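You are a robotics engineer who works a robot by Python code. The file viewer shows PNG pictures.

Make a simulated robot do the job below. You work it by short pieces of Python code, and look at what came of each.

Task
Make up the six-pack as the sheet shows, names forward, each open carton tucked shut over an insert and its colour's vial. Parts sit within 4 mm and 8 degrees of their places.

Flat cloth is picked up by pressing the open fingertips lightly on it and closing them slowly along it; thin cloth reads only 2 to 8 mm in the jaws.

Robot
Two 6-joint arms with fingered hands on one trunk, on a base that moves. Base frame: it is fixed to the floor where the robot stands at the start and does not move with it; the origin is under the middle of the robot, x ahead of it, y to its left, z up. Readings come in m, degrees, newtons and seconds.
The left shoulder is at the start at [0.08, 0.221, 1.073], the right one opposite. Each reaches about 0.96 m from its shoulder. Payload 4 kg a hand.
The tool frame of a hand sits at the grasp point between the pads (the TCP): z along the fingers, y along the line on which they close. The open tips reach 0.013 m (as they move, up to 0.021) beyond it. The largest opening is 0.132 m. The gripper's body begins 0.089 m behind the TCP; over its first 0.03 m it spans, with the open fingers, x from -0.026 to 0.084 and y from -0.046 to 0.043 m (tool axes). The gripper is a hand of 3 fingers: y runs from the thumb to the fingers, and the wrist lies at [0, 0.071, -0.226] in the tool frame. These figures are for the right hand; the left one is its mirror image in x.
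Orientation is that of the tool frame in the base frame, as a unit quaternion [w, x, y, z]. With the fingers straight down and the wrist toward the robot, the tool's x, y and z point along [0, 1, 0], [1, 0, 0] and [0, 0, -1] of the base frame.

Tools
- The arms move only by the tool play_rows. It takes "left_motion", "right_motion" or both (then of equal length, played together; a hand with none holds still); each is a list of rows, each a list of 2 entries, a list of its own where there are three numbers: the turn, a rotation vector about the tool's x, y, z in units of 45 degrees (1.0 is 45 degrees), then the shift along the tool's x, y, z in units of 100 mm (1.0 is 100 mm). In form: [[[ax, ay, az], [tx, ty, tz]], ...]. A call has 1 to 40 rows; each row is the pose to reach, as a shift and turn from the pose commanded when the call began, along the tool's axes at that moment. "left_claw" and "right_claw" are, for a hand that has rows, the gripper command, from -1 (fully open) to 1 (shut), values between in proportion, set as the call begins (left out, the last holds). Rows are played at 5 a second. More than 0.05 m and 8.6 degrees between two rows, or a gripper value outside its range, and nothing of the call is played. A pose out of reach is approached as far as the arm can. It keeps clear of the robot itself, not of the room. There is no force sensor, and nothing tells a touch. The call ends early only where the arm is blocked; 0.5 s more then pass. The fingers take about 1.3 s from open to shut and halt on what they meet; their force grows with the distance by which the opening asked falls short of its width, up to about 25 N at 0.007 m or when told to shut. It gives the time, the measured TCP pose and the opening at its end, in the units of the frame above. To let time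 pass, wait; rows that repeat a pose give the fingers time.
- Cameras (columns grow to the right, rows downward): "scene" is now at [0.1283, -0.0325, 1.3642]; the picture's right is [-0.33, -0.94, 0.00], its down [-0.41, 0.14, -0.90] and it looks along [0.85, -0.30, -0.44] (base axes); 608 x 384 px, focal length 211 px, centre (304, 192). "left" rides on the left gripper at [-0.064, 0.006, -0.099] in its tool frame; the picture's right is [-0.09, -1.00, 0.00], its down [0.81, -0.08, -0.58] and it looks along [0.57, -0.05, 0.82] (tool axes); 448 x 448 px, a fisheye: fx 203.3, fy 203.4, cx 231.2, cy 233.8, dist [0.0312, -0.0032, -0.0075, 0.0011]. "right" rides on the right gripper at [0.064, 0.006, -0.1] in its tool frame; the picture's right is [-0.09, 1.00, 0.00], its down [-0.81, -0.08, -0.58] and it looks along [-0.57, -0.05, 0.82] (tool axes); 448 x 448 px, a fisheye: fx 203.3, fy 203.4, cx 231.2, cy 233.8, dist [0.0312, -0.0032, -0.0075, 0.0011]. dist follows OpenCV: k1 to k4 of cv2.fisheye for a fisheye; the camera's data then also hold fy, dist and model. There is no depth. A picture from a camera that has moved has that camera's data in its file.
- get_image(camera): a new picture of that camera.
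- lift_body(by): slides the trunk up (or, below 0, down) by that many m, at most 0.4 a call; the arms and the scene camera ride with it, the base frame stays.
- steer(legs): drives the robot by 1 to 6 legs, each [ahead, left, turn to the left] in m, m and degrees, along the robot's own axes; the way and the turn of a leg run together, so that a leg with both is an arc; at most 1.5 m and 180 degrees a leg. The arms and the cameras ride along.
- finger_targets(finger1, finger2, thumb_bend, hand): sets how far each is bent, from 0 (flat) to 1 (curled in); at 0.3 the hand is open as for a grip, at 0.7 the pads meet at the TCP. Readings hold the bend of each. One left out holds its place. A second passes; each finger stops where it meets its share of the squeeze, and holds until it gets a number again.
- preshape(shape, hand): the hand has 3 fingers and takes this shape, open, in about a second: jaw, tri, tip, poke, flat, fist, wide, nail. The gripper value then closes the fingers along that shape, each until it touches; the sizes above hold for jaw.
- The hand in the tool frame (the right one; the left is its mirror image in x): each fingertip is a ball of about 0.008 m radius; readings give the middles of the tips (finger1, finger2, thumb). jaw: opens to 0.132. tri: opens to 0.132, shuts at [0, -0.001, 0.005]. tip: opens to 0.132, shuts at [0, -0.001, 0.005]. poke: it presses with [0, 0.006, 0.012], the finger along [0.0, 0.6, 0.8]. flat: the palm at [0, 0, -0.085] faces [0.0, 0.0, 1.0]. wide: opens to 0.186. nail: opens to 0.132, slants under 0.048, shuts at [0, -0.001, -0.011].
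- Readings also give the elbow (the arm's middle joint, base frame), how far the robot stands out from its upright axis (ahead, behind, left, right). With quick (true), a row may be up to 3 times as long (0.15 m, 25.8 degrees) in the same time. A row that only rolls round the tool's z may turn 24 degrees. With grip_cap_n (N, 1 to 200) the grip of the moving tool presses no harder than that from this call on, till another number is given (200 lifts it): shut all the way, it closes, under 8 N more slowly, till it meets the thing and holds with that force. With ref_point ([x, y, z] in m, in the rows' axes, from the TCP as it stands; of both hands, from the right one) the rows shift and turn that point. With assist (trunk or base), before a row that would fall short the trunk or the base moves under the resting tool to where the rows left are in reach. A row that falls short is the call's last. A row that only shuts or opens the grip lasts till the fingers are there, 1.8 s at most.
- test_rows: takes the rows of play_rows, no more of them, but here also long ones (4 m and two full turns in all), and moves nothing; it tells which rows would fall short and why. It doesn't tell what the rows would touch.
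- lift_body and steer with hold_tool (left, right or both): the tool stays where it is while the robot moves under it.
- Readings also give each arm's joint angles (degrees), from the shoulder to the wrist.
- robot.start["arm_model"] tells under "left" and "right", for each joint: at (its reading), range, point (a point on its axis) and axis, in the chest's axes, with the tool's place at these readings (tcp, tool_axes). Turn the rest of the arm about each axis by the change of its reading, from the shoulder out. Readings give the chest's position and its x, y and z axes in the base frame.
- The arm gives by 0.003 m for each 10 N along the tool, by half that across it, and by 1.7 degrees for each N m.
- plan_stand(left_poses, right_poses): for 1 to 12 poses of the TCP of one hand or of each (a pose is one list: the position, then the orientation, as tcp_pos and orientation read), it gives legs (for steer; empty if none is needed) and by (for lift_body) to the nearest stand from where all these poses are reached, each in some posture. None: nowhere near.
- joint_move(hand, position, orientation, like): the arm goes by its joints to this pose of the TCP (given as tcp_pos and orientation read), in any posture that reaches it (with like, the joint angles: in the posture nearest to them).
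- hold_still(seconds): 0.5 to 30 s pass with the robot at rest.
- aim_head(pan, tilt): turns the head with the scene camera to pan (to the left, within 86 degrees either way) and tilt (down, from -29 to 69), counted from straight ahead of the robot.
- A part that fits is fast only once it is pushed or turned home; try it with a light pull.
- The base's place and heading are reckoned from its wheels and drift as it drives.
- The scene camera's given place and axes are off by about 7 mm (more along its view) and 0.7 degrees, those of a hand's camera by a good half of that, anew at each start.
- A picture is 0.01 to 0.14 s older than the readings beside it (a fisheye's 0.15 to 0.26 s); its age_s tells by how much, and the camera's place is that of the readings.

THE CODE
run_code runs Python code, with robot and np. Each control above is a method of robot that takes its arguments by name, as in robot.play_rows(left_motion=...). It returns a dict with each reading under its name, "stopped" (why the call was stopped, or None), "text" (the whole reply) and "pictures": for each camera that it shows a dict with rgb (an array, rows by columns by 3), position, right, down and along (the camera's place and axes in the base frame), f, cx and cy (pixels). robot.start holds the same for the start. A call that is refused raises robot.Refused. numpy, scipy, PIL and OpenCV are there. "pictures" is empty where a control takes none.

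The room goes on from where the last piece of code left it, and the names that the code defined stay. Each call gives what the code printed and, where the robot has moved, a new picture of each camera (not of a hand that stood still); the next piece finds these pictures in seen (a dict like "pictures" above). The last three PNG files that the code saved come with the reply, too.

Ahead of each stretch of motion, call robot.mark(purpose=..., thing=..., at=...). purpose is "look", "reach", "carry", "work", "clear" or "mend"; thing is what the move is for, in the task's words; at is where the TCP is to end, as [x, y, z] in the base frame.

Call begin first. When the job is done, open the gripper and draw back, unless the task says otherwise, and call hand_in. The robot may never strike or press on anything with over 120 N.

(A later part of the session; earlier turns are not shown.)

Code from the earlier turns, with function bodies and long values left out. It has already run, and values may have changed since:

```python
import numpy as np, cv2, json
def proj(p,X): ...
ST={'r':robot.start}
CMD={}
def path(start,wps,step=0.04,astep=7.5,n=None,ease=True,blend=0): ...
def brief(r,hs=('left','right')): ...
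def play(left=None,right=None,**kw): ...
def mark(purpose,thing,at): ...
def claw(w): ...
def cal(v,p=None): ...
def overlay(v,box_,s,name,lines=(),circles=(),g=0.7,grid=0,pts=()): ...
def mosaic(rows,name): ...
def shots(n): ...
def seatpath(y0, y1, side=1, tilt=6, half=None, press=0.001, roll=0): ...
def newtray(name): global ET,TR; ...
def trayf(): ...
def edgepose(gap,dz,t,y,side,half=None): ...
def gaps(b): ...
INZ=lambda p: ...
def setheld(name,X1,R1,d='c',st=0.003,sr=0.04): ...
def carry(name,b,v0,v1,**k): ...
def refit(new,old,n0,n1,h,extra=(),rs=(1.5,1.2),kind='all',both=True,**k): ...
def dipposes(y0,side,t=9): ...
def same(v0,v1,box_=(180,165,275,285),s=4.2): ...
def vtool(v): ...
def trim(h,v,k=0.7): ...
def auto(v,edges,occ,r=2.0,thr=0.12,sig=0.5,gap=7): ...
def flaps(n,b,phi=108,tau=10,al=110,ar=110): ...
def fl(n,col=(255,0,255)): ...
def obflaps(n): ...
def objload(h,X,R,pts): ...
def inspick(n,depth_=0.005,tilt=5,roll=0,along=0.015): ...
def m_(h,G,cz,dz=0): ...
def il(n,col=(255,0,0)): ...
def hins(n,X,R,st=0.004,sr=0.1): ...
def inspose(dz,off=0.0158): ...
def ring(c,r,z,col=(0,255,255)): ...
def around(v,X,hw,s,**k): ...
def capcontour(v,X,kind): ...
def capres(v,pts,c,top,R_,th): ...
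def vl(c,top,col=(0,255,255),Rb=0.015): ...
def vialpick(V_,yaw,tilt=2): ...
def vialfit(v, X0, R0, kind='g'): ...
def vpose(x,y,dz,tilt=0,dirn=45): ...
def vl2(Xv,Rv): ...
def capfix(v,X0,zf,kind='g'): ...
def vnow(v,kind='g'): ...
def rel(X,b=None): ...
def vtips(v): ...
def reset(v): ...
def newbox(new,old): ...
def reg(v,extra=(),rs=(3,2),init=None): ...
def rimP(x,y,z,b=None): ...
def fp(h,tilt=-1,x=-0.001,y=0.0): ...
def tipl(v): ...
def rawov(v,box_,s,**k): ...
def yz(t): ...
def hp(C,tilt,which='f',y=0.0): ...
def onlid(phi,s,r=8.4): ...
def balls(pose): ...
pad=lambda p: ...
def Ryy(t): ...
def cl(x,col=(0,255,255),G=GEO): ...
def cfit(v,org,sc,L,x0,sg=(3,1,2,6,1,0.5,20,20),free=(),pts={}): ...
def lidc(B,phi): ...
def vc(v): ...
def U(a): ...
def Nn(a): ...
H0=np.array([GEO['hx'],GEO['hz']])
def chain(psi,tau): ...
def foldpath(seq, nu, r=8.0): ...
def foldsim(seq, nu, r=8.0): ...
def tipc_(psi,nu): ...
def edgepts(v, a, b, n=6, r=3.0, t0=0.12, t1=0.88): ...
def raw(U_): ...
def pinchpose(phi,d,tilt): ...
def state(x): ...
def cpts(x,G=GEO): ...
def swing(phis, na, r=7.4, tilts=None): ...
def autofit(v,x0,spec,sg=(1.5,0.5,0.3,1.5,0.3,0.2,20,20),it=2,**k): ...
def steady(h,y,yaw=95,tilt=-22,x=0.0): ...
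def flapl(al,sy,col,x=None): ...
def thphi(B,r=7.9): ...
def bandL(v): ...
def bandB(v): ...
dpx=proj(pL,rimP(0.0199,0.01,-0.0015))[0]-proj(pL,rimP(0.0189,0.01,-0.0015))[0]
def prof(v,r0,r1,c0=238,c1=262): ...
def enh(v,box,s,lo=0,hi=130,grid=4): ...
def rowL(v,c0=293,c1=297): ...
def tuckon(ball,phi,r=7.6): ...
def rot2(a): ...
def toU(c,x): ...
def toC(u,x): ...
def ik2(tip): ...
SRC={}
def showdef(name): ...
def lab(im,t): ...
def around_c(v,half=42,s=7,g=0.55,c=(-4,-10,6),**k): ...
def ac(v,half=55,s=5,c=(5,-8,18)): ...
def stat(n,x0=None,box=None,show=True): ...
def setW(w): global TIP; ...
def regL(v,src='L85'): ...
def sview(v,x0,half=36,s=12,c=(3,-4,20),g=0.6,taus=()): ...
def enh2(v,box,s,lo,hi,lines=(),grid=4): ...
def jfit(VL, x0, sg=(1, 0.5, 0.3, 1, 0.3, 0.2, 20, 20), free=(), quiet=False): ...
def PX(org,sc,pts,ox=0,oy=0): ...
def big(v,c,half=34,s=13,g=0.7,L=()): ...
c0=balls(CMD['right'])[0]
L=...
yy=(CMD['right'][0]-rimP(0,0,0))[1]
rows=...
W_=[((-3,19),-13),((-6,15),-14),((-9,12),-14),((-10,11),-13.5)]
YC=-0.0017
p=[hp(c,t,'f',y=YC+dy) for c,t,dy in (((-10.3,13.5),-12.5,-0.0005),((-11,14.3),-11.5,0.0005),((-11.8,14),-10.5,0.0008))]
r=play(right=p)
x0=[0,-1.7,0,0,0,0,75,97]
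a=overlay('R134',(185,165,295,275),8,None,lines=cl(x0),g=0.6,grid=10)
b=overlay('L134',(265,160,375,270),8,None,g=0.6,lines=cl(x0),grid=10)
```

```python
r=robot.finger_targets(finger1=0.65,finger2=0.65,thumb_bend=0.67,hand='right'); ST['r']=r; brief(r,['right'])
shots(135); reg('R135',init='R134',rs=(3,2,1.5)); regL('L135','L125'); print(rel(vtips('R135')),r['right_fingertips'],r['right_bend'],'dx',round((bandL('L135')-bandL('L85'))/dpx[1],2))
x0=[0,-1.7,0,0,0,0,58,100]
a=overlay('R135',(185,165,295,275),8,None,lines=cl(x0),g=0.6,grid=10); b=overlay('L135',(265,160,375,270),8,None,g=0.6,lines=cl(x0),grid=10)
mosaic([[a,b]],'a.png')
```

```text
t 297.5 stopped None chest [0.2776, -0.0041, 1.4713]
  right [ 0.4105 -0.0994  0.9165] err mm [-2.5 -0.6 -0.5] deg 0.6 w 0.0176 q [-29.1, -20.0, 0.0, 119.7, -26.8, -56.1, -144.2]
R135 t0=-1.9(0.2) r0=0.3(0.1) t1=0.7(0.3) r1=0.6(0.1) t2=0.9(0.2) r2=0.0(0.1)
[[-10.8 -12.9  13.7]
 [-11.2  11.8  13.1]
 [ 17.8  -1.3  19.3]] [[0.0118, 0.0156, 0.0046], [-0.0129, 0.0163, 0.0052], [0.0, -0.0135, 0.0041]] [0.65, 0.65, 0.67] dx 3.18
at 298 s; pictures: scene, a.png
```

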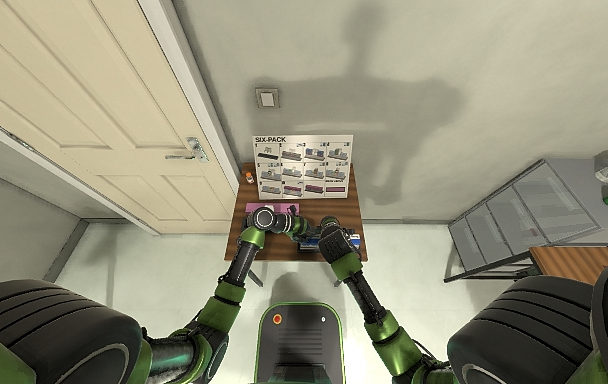

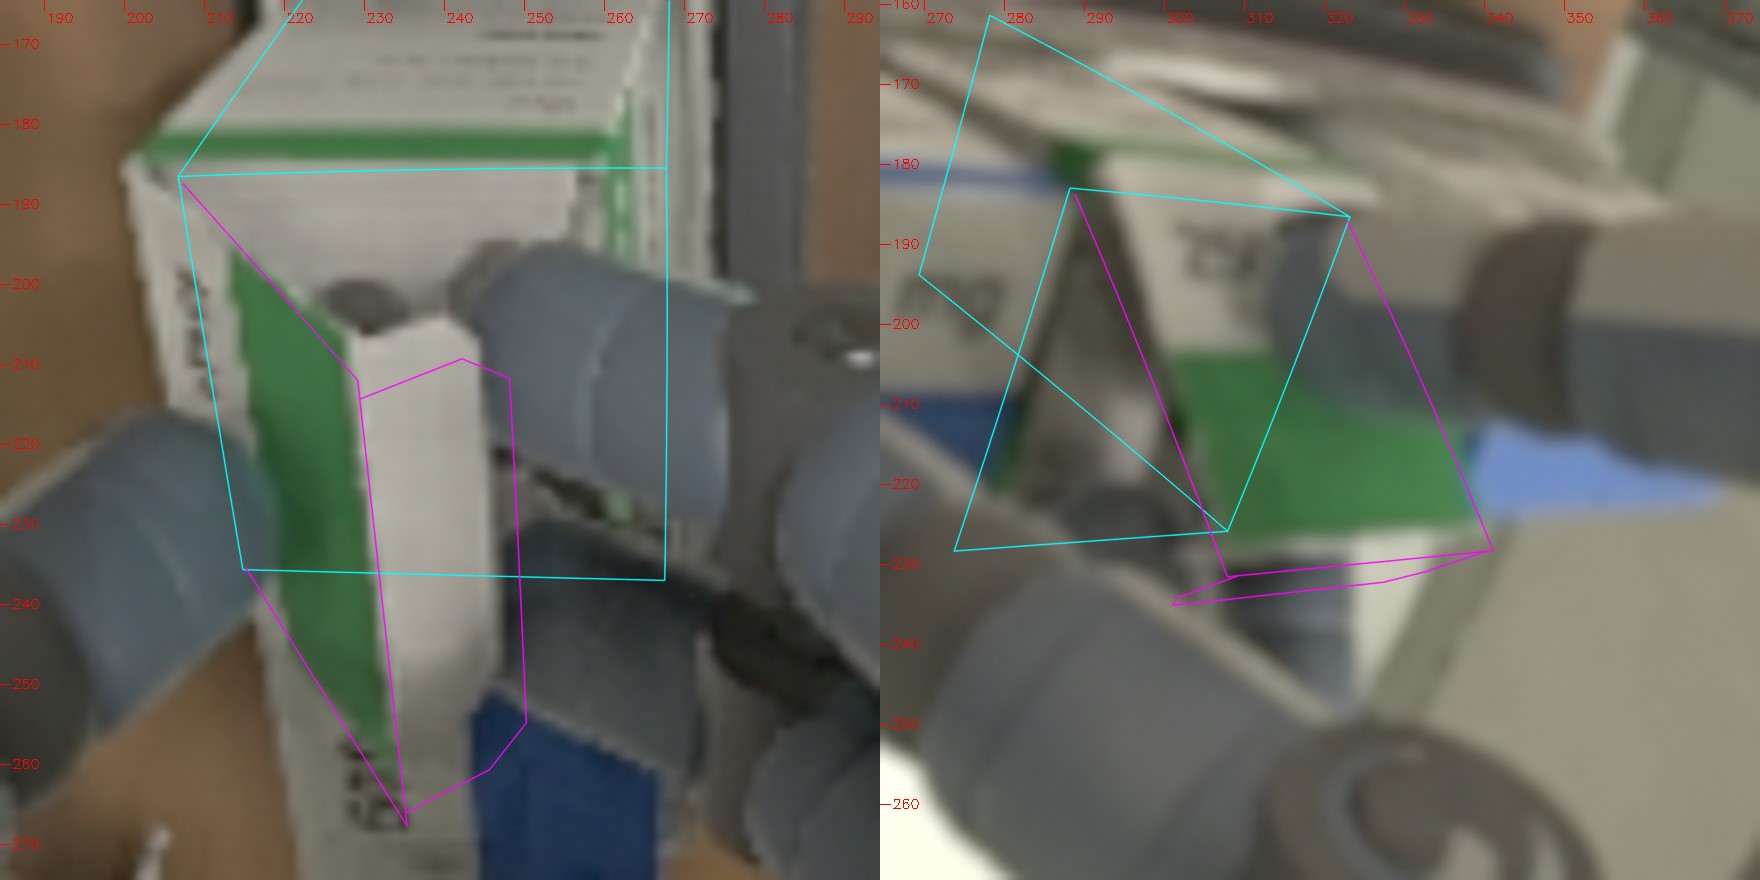

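```python
o=(185,165); ol=(265,160)
VL={'R135':{'BRT-FRT':PX(o,8,[(170,162),(380,160),(580,160)]),'hR-hL':PX(o,8,[(130,220),(160,380)]),'FRT-FLT':PX(o,8,[(607,190),(610,240)]),'eL-eR':PX(o,8,[(352,380),(372,560),(388,720)]),'tL-tR':PX(o,8,[(484,370),(493,520),(501,650)]),'nR-mR':PX(o,8,[(370,335),(435,320)]),'hR-eR':PX(o,8,[(235,250),(335,325)]),'hL-eL':PX(o,8,[(310,665),(380,750)])},
    'L135':{'eL-eR':PX(ol,8,[(1240,544),(1350,535),(1460,528)],880),'hL-eL':PX(ol,8,[(1110,200),(1160,340),(1210,500)],880),'hR-hL':PX(ol,8,[(1130,158),(1250,170)],880)}}
x135=jfit(VL,[3,-2.5,0,3,0,0,53,100],sg=(2,1.5,1,2,1,1.5,20,20))
def inC(v,x):
    _,O,R=cpts(x); return np.round((vtips(v)-O)@R*1000,1)
B=inC('R135',x135); E,Tp,psi=state(x135); print(B.tolist(),E,Tp,psi,[np.linalg.norm(b[[0,2]]-Tp) for b in B[:2]],(B[2][[0,2]]-H0)@Nn(x135[6]))
```

```text
dx=4.3(0.2) dy=-3.1(0.3) dz=0.7(0.4) pitch=3.8(1.2) yaw=0.5(0.3) roll=0.1(0.5) phi=47.8(1.1) tau=102.1(1.5) {'R135:hR-hL': [1.0, 1.0], 'R135:nR-mR': [-0.9, 1.0], 'R135:hL-eL': [-1.2, -0.8]}
[[-15.9, -9.7, 12.0], [-16.3, 15.0, 11.3], [12.3, 1.9, 19.4]] [-6.2    27.5791] [-12.6275  18.6524] 30.523054597716413 [np.float64(7.4137275518685515), np.float64(8.218557039596075)] 8.223887285089372
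at 298 s; pictures: none, as the robot has not moved
```

```python
TIP={'f':np.array([0.0162,0.0050]),'th':np.array([-0.0138,0.0041])}
P,T=CMD['right']
p=[(P+np.array(d)/1000,T) for d in((-2,0.4,-0.5),(-4.3,0.9,-1.0),(-6.5,1.2,-0.2),(-8.3,1.2,1.0),(-9.3,1.2,1.7))]
r=play(right=p)
def look(n,x0,init=None,boxR=(185,165,295,275),boxL=(265,160,375,270),g=0.6,lines=True):
    v='R%d'%n; shots(n); reg(v,init=init,rs=(3,2,1.5)); regL('L%d'%n,'L125'); r=ST['r']
    print(rel(vtips(v)).tolist(),r['right_fingertips'],r['right_bend'],'dx',round((bandL('L%d'%n)-bandL('L85'))/dpx[1],2))
    L=cl(x0) if lines else []
    a=overlay(v,boxR,8,None,lines=L,g=g,grid=10); b=overlay('L%d'%n,boxL,8,None,g=g,lines=L,grid=10)
    mosaic([[a,b],[overlay(v,boxR,8,None,g=g),overlay('L%d'%n,boxL,8,None,g=g)]],'a.png')
look(136,[0,-1.7,0,0,0,0,44,80],'R135')
```

```text
t 299.2 stopped None chest [0.2778, -0.0042, 1.4713]
  right [ 0.4021 -0.0975  0.9177] err mm [-1.5  0.1 -1. ] deg 0.6 w 0.0174 q [-30.4, -21.3, 0.0, 120.8, -27.9, -56.4, -142.7]
R136 t0=-2.3(0.2) r0=0.2(0.1) t1=0.1(0.3) r1=0.4(0.1) t2=1.1(0.2) r2=0.1(0.1)
[[-21.1, -12.8, 14.2], [-20.5, 12.5, 14.2], [8.6, -0.6, 20.5]] [[0.0124, 0.0167, 0.005], [-0.0129, 0.0163, 0.0052], [0.0, -0.0135, 0.0041]] [0.65, 0.65, 0.68] dx -4.15
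at 299 s; pictures: scene, right, a.png
```

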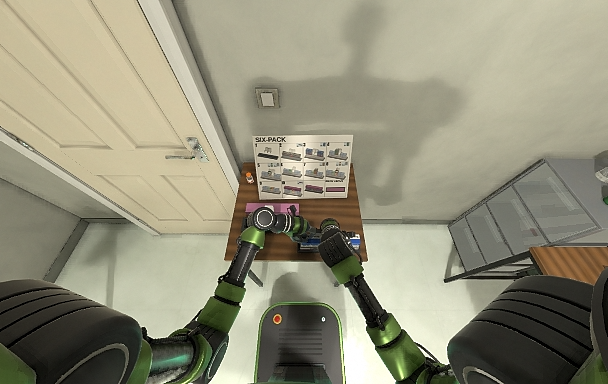

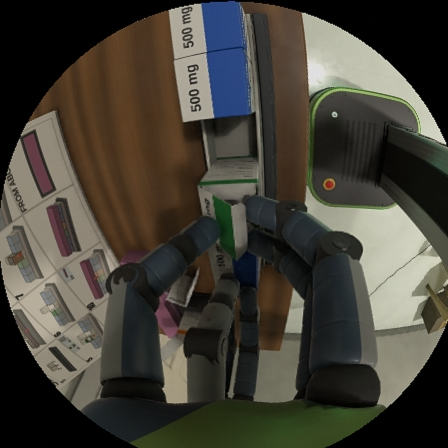

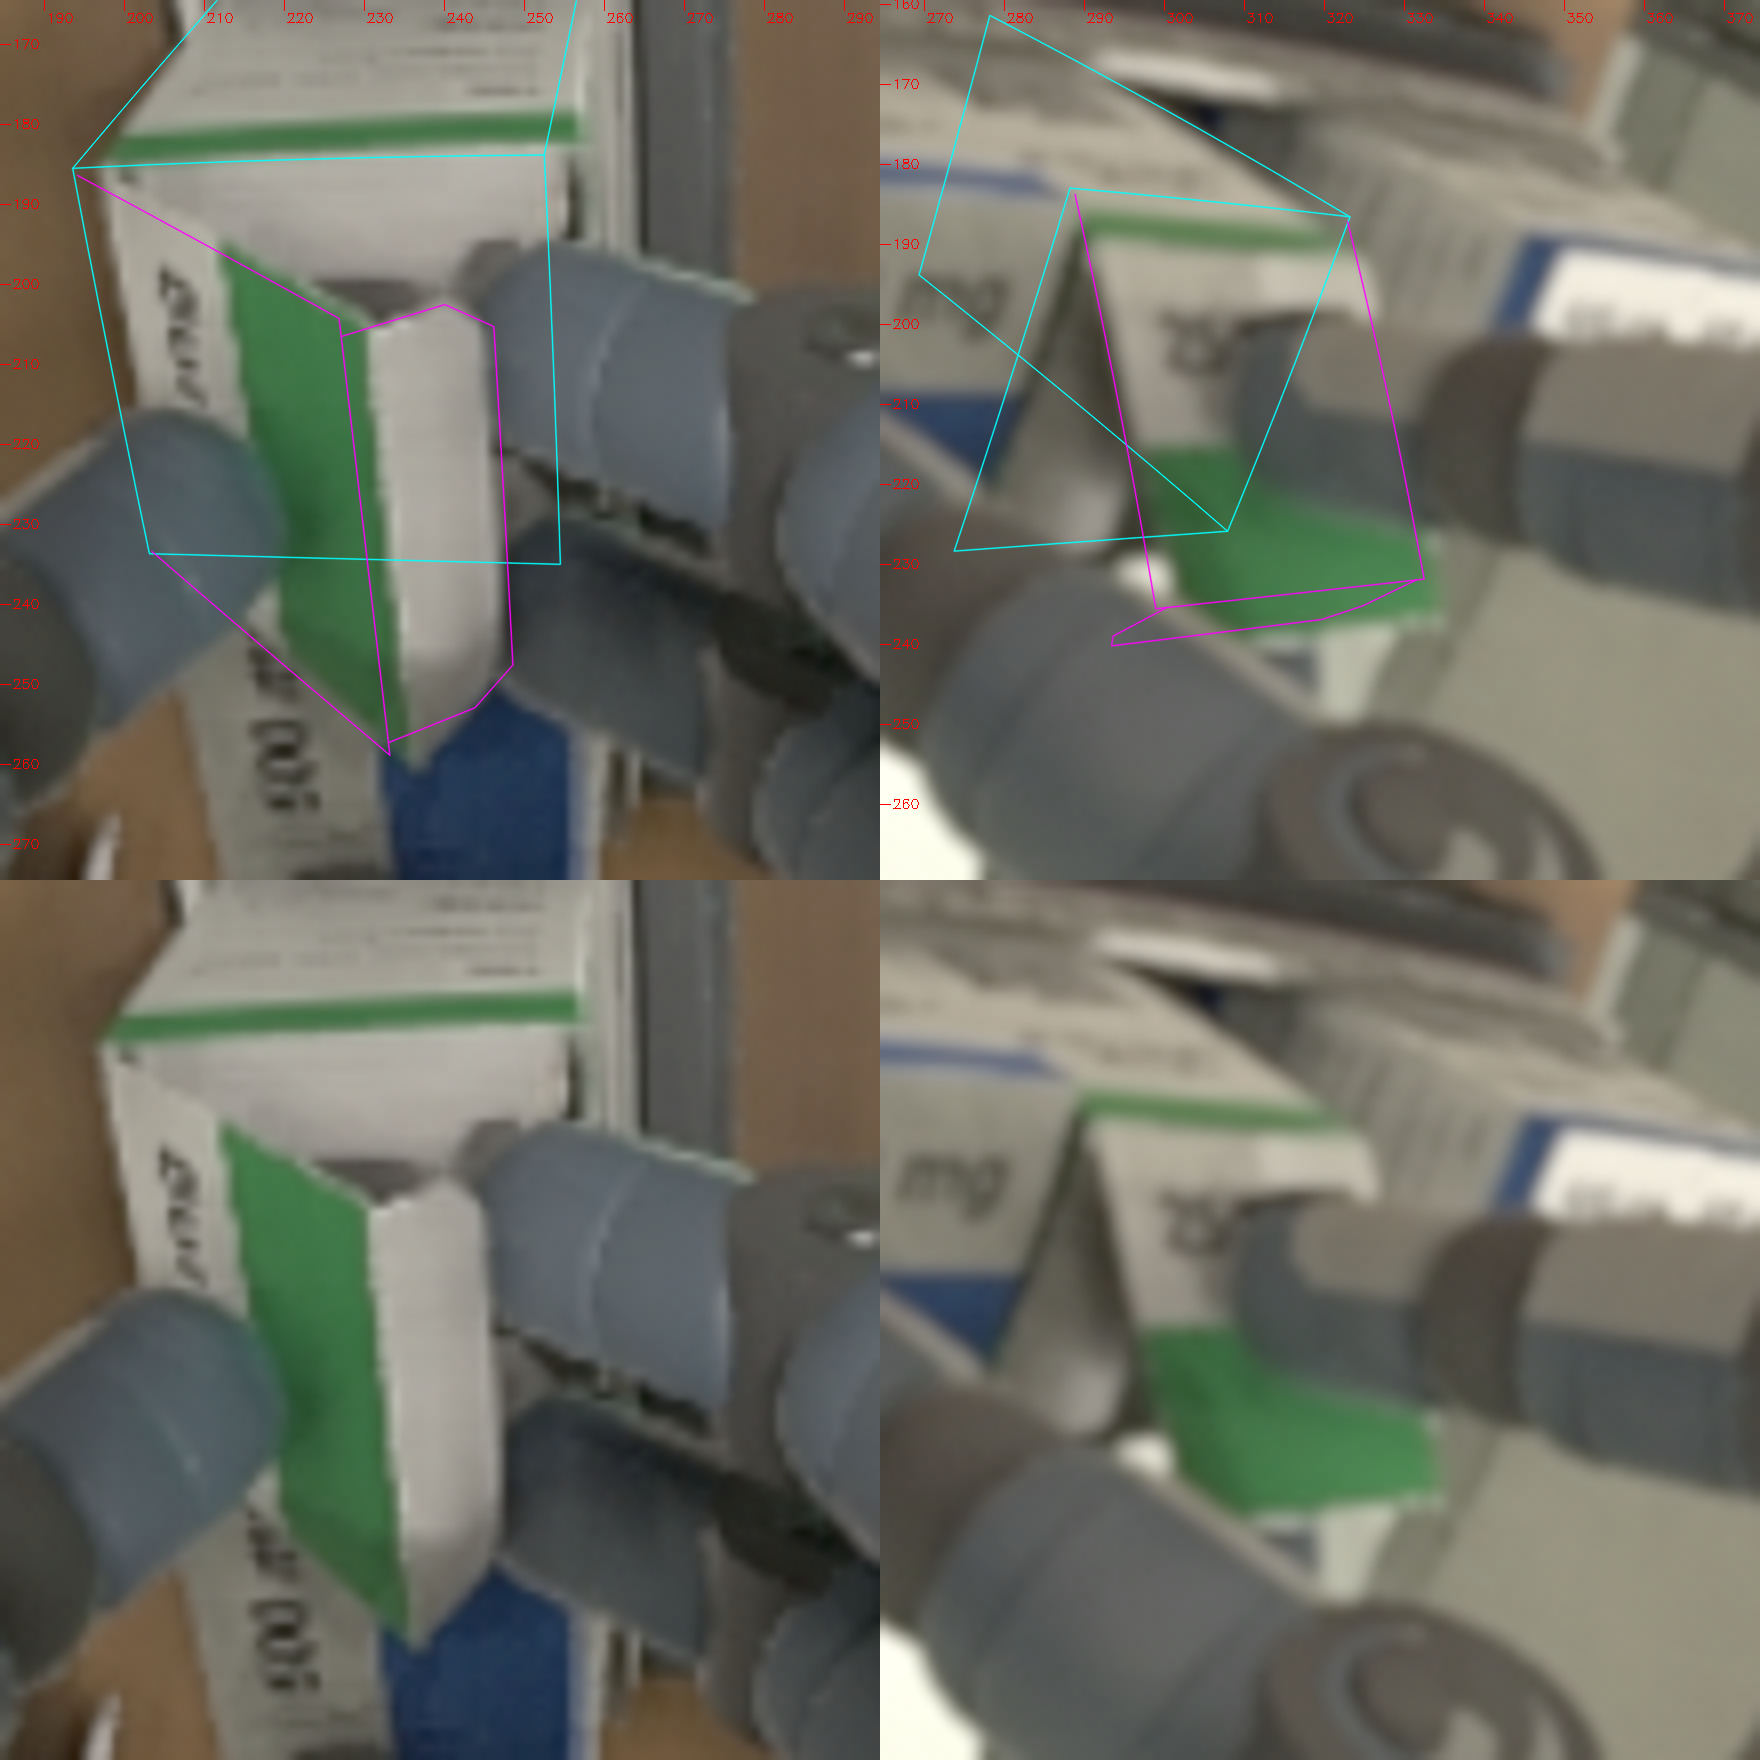

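```python
P,T=CMD['right']
p=[(P+np.array(d)/1000,T) for d in((2,0.8,-1.3),(4,1.6,-2.6))]
r=play(right=p)
r=robot.finger_targets(finger1=0.62,finger2=0.62,hand='right'); ST['r']=r; brief(r,['right'])
look(137,[0,-1.7,0,0,0,0,46,90],'R136')
```

```text
t 300.2 stopped None chest [0.2777, -0.0042, 1.4713]
  right [ 0.4075 -0.0985  0.9155] err mm [-0.2 -2.5 -0.6] deg 0.6 w 0.0178 q [-30.0, -20.5, 0.0, 119.9, -27.6, -56.1, -143.1]
t 301.2 stopped None chest [0.2778, -0.0042, 1.4713]
  right [ 0.4074 -0.0984  0.9151] err mm [-0.2 -2.4 -1. ] deg 0.6 w 0.0219 q [-30.0, -20.5, 0.0, 119.8, -27.6, -56.1, -143.0]
R137 t0=-2.4(0.2) r0=0.4(0.1) t1=-0.1(0.3) r1=0.4(0.1) t2=1.2(0.2) r2=-0.1(0.1)
[[-20.8, -11.1, 10.3], [-20.2, 12.7, 11.5], [12.8, 0.2, 18.1]] [[0.0118, 0.0212, 0.0056], [-0.012, 0.0206, 0.0046], [0.0002, -0.0132, 0.004]] [0.62, 0.62, 0.68] dx -0.52
at 301 s; pictures: scene, right, a.png
```

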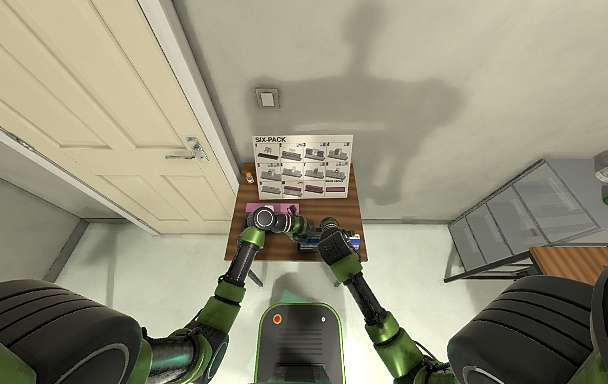

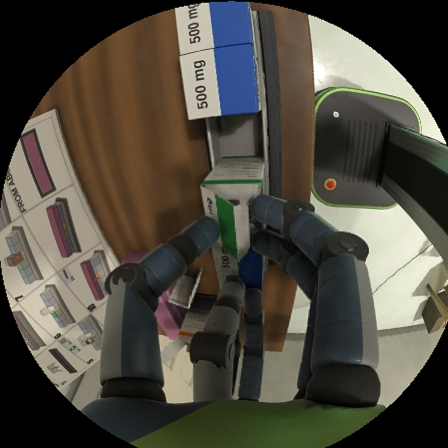

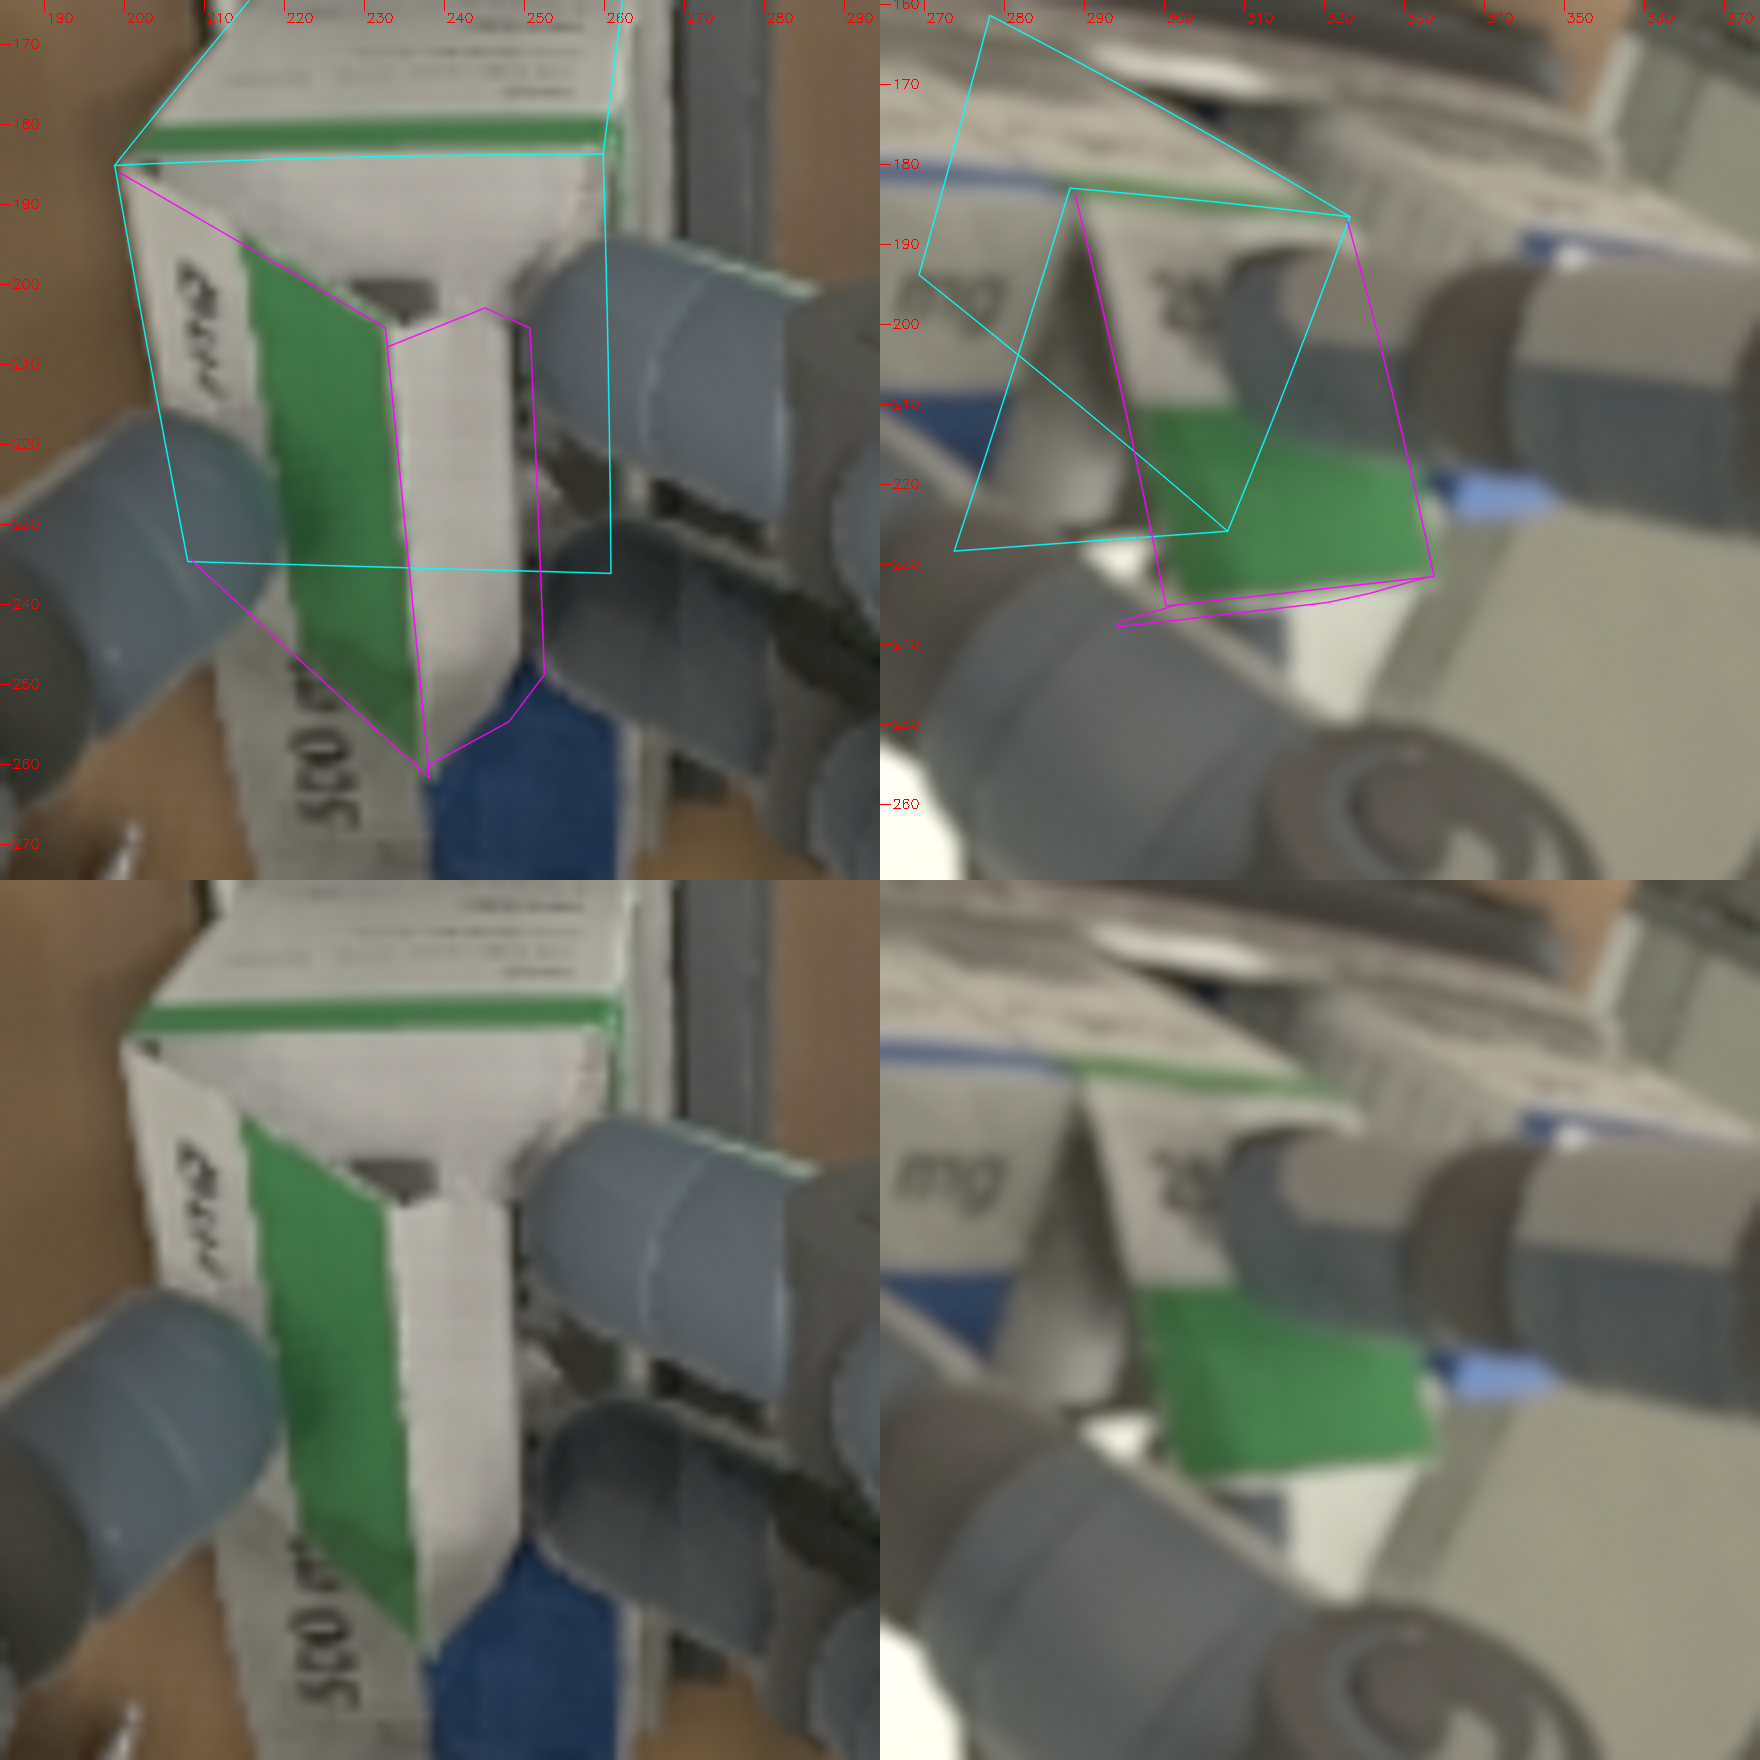

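```python
regL('L124','L125'); regL('L123','L125'); regL('L126','L125')
ims=[]
for ta,ph,dx,col in((57,125.5,3.6,(0,255,255)),(35,122,3.6,(255,255,0))):
    L=cl([dx,-1,0,3,0,0,ph,ta],col)
    ims.append([overlay('L124',(285,145,365,205),11,None,g=0.7,lines=L),overlay('R124',(205,175,285,255),8,None,g=0.7,lines=L)])
mosaic(ims,'a.png')
mosaic([[around_c('R%d'%n,45,6,c=(0,-5,20)) for n in r_] for r_ in((74,76,78),(79,80,81))],'b.png')
print(SRC[149][:900])
```

```text
TIP={'f':np.array([0.0178,0.0056]),'th':np.array([-0.0177,0.0044])}
print(balls(CMD['right']),balls(vtool('R79')))
trim('right','R79',0.5)
phis=[83,76,68,60,52,46,42]
SW=[c+[0.3,0] for c in swing(phis,27)]
rows=[hp(SW[0]+[1.8,2.2],TL,'th')]+[hp(c,TL,'th') for c in SW]
mark('work','lid of the green carton',rows[-1][0])
r=play(right=rows)
shot('right','R80',n=8); reg('R80',init='R79'); print(PIC['R80']['tips'],rel(vtips('R80')))
x0=[0,0,0,0,0,0,42,80]
a=overlay('R80',(165,150,295,280),7,None,lines=cl(x0)+[e for b in SS for e in bl(b)[:4]],g=0.8,grid=10); b=overlay('R80',(165,150,295,280),7,None,g=0.7)
mosaic([[a,b]],'a.png')
at 301 s; pictures: a.png, b.png
```

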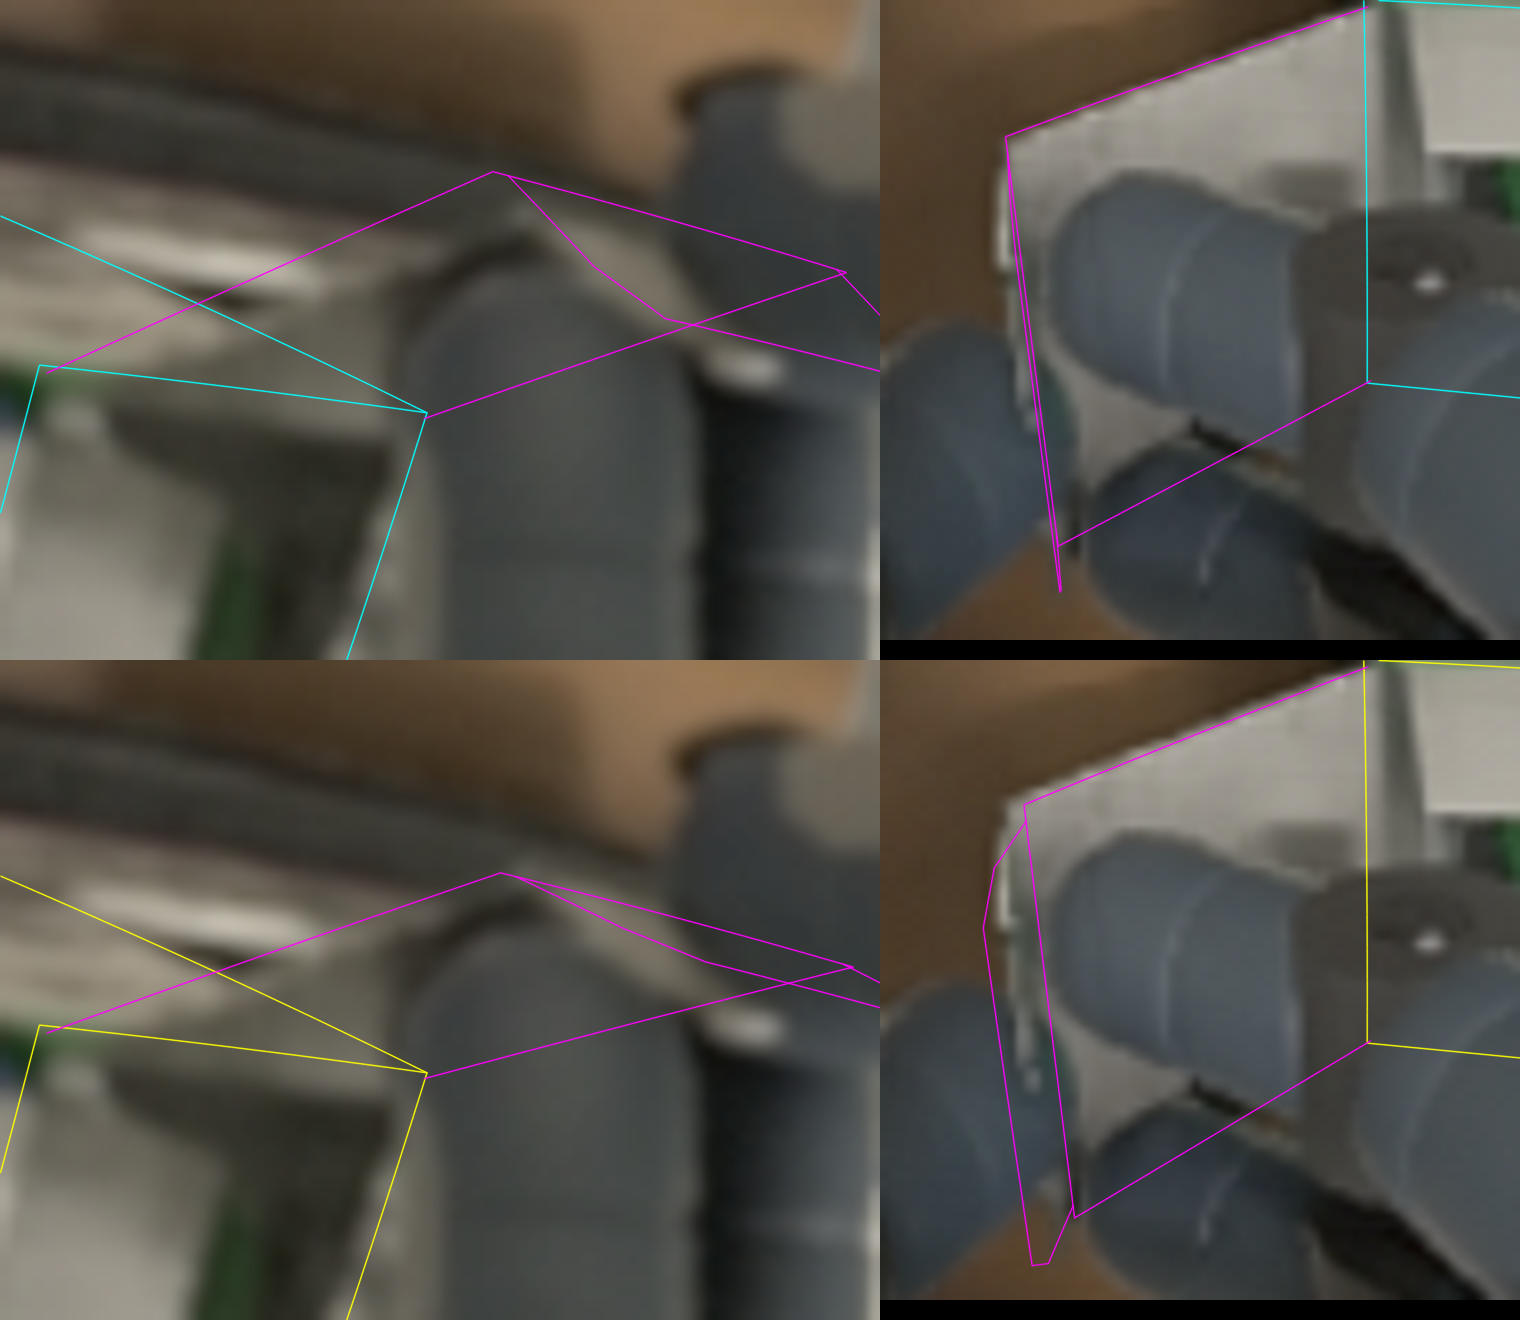

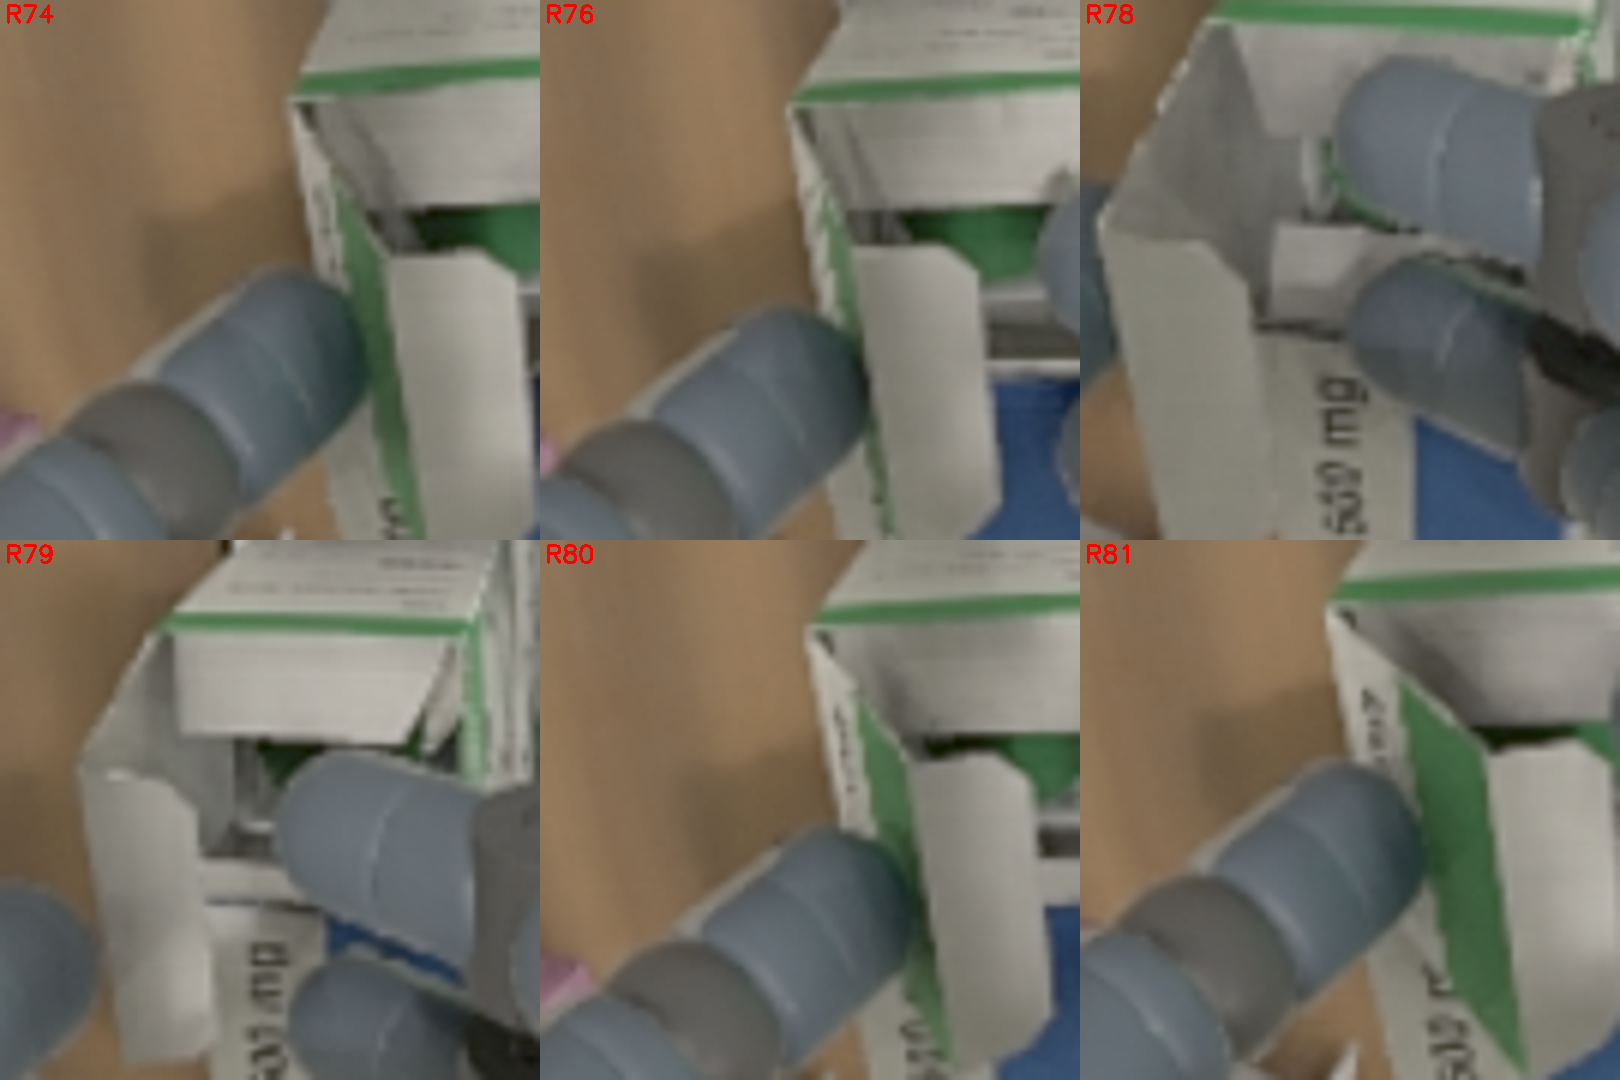

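```python
D_={'R74':(0,0,62,{'BRT-FRT':[(330,97),(430,88),(530,80)],'eL-eR':[(392,290),(410,400),(425,510)],'hR-eR':[(322,140),(375,232)],'nR-mR':[(405,254),(470,249)],'tL-tR':[(519,300),(526,400),(533,490)]}),
'R76':(540,0,66,{'BRT-FRT':[(830,102),(950,97),(1060,92)],'eL-eR':[(862,290),(880,400),(897,510)],'hR-eR':[(812,135),(848,225)],'nR-mR':[(870,246),(930,244)],'tL-tR':[(982,295),(992,390),(1001,480)],'nL-mL':[(965,538)]}),
'R80':(540,540,58,{'BRT-FRT':[(840,625),(950,618),(1060,612)],'eL-eR':[(917,800),(936,920),(953,1040)],'hR-eR':[(835,660),(900,745)],'nR-mR':[(930,766),(985,756)],'tL-tR':[(1035,810),(1044,900),(1052,990)],'nL-mL':[(975,1058),(1020,1040)]}),
'R81':(1080,540,50,{'BRT-FRT':[(1360,603),(1480,597),(1600,592)],'eL-eR':[(1492,790),(1510,920),(1527,1040)],'hR-eR':[(1370,640),(1470,730)],'nR-mR':[(1505,753),(1560,742)],'tL-tR':[(1612,790),(1618,880)],'nL-mL':[(1550,1065),(1595,1045)]})}
for v,(ox,oy,ph,L) in D_.items():
    u=proj(cal(v),rimP(0,-0.005,0.020))[0].astype(int); o=(u[0]-45,u[1]-45)
    for fr_ in ((),('tl',)):
        print(v,end=' '); jfit({v:{k:PX(o,6,p_,ox,oy) for k,p_ in L.items()}},[-4,-0.3,0,-4,0,0,ph,80],sg=(4,1,1.5,4,1,0.5,20,30),free=fr_)
```

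```text
R74 dx=-15.2(0.8) dy=1.3(0.5) dz=-0.4(1.2) pitch=-10.4(2.4) yaw=0.1(0.6) roll=-0.0(0.5) phi=63.6(2.5) tau=67.8(6.1) {}
R74 dx=-15.8(0.9) dy=1.0(0.6) dz=0.3(1.3) pitch=-11.2(2.4) yaw=0.1(0.6) roll=0.0(0.5) phi=64.4(2.5) tau=72.3(7.3) tl=10.7(0.3) {}
R76 dx=-10.6(0.6) dy=0.6(0.4) dz=0.3(1.0) pitch=-7.0(2.0) yaw=0.3(0.5) roll=0.1(0.4) phi=64.3(2.1) tau=71.4(5.2) {}
R76 dx=-10.6(0.7) dy=0.7(0.5) dz=0.2(1.1) pitch=-6.9(2.1) yaw=0.3(0.5) roll=0.1(0.4) phi=64.2(2.2) tau=70.7(7.0) tl=11.1(0.3) {}
R80 dx=-11.4(0.6) dy=-0.1(0.4) dz=-0.9(1.0) pitch=-10.9(2.1) yaw=-0.3(0.5) roll=-0.5(0.4) phi=60.2(2.1) tau=86.6(4.0) {}
R80 dx=-11.4(0.6) dy=-0.1(0.4) dz=-0.9(1.0) pitch=-11.0(2.2) yaw=-0.4(0.5) roll=-0.5(0.4) phi=60.4(2.2) tau=87.8(5.9) tl=11.1(0.4) {}
R81 dx=-10.5(0.5) dy=-0.3(0.4) dz=-0.3(1.0) pitch=-8.8(1.8) yaw=0.2(0.5) roll=0.1(0.4) phi=53.2(1.8) tau=89.3(2.8) {}
R81 dx=-10.2(0.6) dy=-0.3(0.4) dz=-0.4(1.0) pitch=-8.4(1.9) yaw=0.3(0.5) roll=0.1(0.4) phi=52.4(1.9) tau=84.3(5.3) tl=10.5(0.4) {}
at 301 s; pictures: none, as the robot has not moved
```

```python
trim('right','R137',0.7)
TIP={'f':np.array([0.0210,0.0050]),'th':np.array([-0.0134,0.0041])}
print(balls(CMD['right']),rel(CMD['right'][0]))
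YC=-0.0015
W_=[((-20.3,11.8),-15),((-19.5,12.3),-20),((-17,12.3),-23),((-14.2,12),-24)]
p=[hp(c,t,'f',y=YC+0.0008) for c,t in W_]
for q in p: print(balls(q), round(thphi(balls(q)[1],8.5),1))
mark('mend','tuck flap of the green carton',p[-1][0])
r=play(right=p)
r=robot.finger_targets(thumb_bend=0.722,hand='right'); ST['r']=r; brief(r,['right'])
look(138,[0,-2,0,0,0,0,49,100],'R137')
```

```text
trim right [ 0.3 -1.4 -1.7] [ 0.18  0.16 -0.06]
[array([-20.7,  11.4]), array([13. , 18.6])] [-1.   0.9 20.2]
[array([-20.3,  11.8]), array([12.7, 21.6])] 52.1
[array([-19.5,  12.3]), array([12.5, 24.9])] 56.7
[array([-17. ,  12.3]), array([14.3, 26.6])] 62.3
[array([-14.2,  12. ]), array([16.9, 26.8])] 67.9
t 302.7 stopped None chest [0.2776, -0.0043, 1.4713]
  right [ 0.41   -0.0986  0.921 ] err mm [-1.8 -0.   1.1] deg 0.5 w 0.0217 q [-35.9, -26.2, 0.0, 119.2, -48.2, -45.5, -123.9]
t 303.7 stopped None chest [0.2776, -0.0041, 1.4713]
  right [ 0.4099 -0.0984  0.9211] err mm [-1.9  0.2  1.2] deg 0.5 w 0.0151 q [-35.9, -26.2, 0.0, 119.2, -48.2, -45.5, -123.9]
R138 t0=-0.0(0.2) r0=0.2(0.1) t1=-0.4(0.2) r1=-0.0(0.1) t2=0.6(0.2) r2=-0.2(0.1)
[[-15.4, -12.0, 11.7], [-14.4, 12.0, 12.3], [9.5, -0.2, 24.8]] [[0.012, 0.0215, 0.0049], [-0.012, 0.0206, 0.0046], [-0.0001, -0.0064, 0.0032]] [0.62, 0.62, 0.72] dx 2.36
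at 304 s; pictures: scene, right, a.png
```

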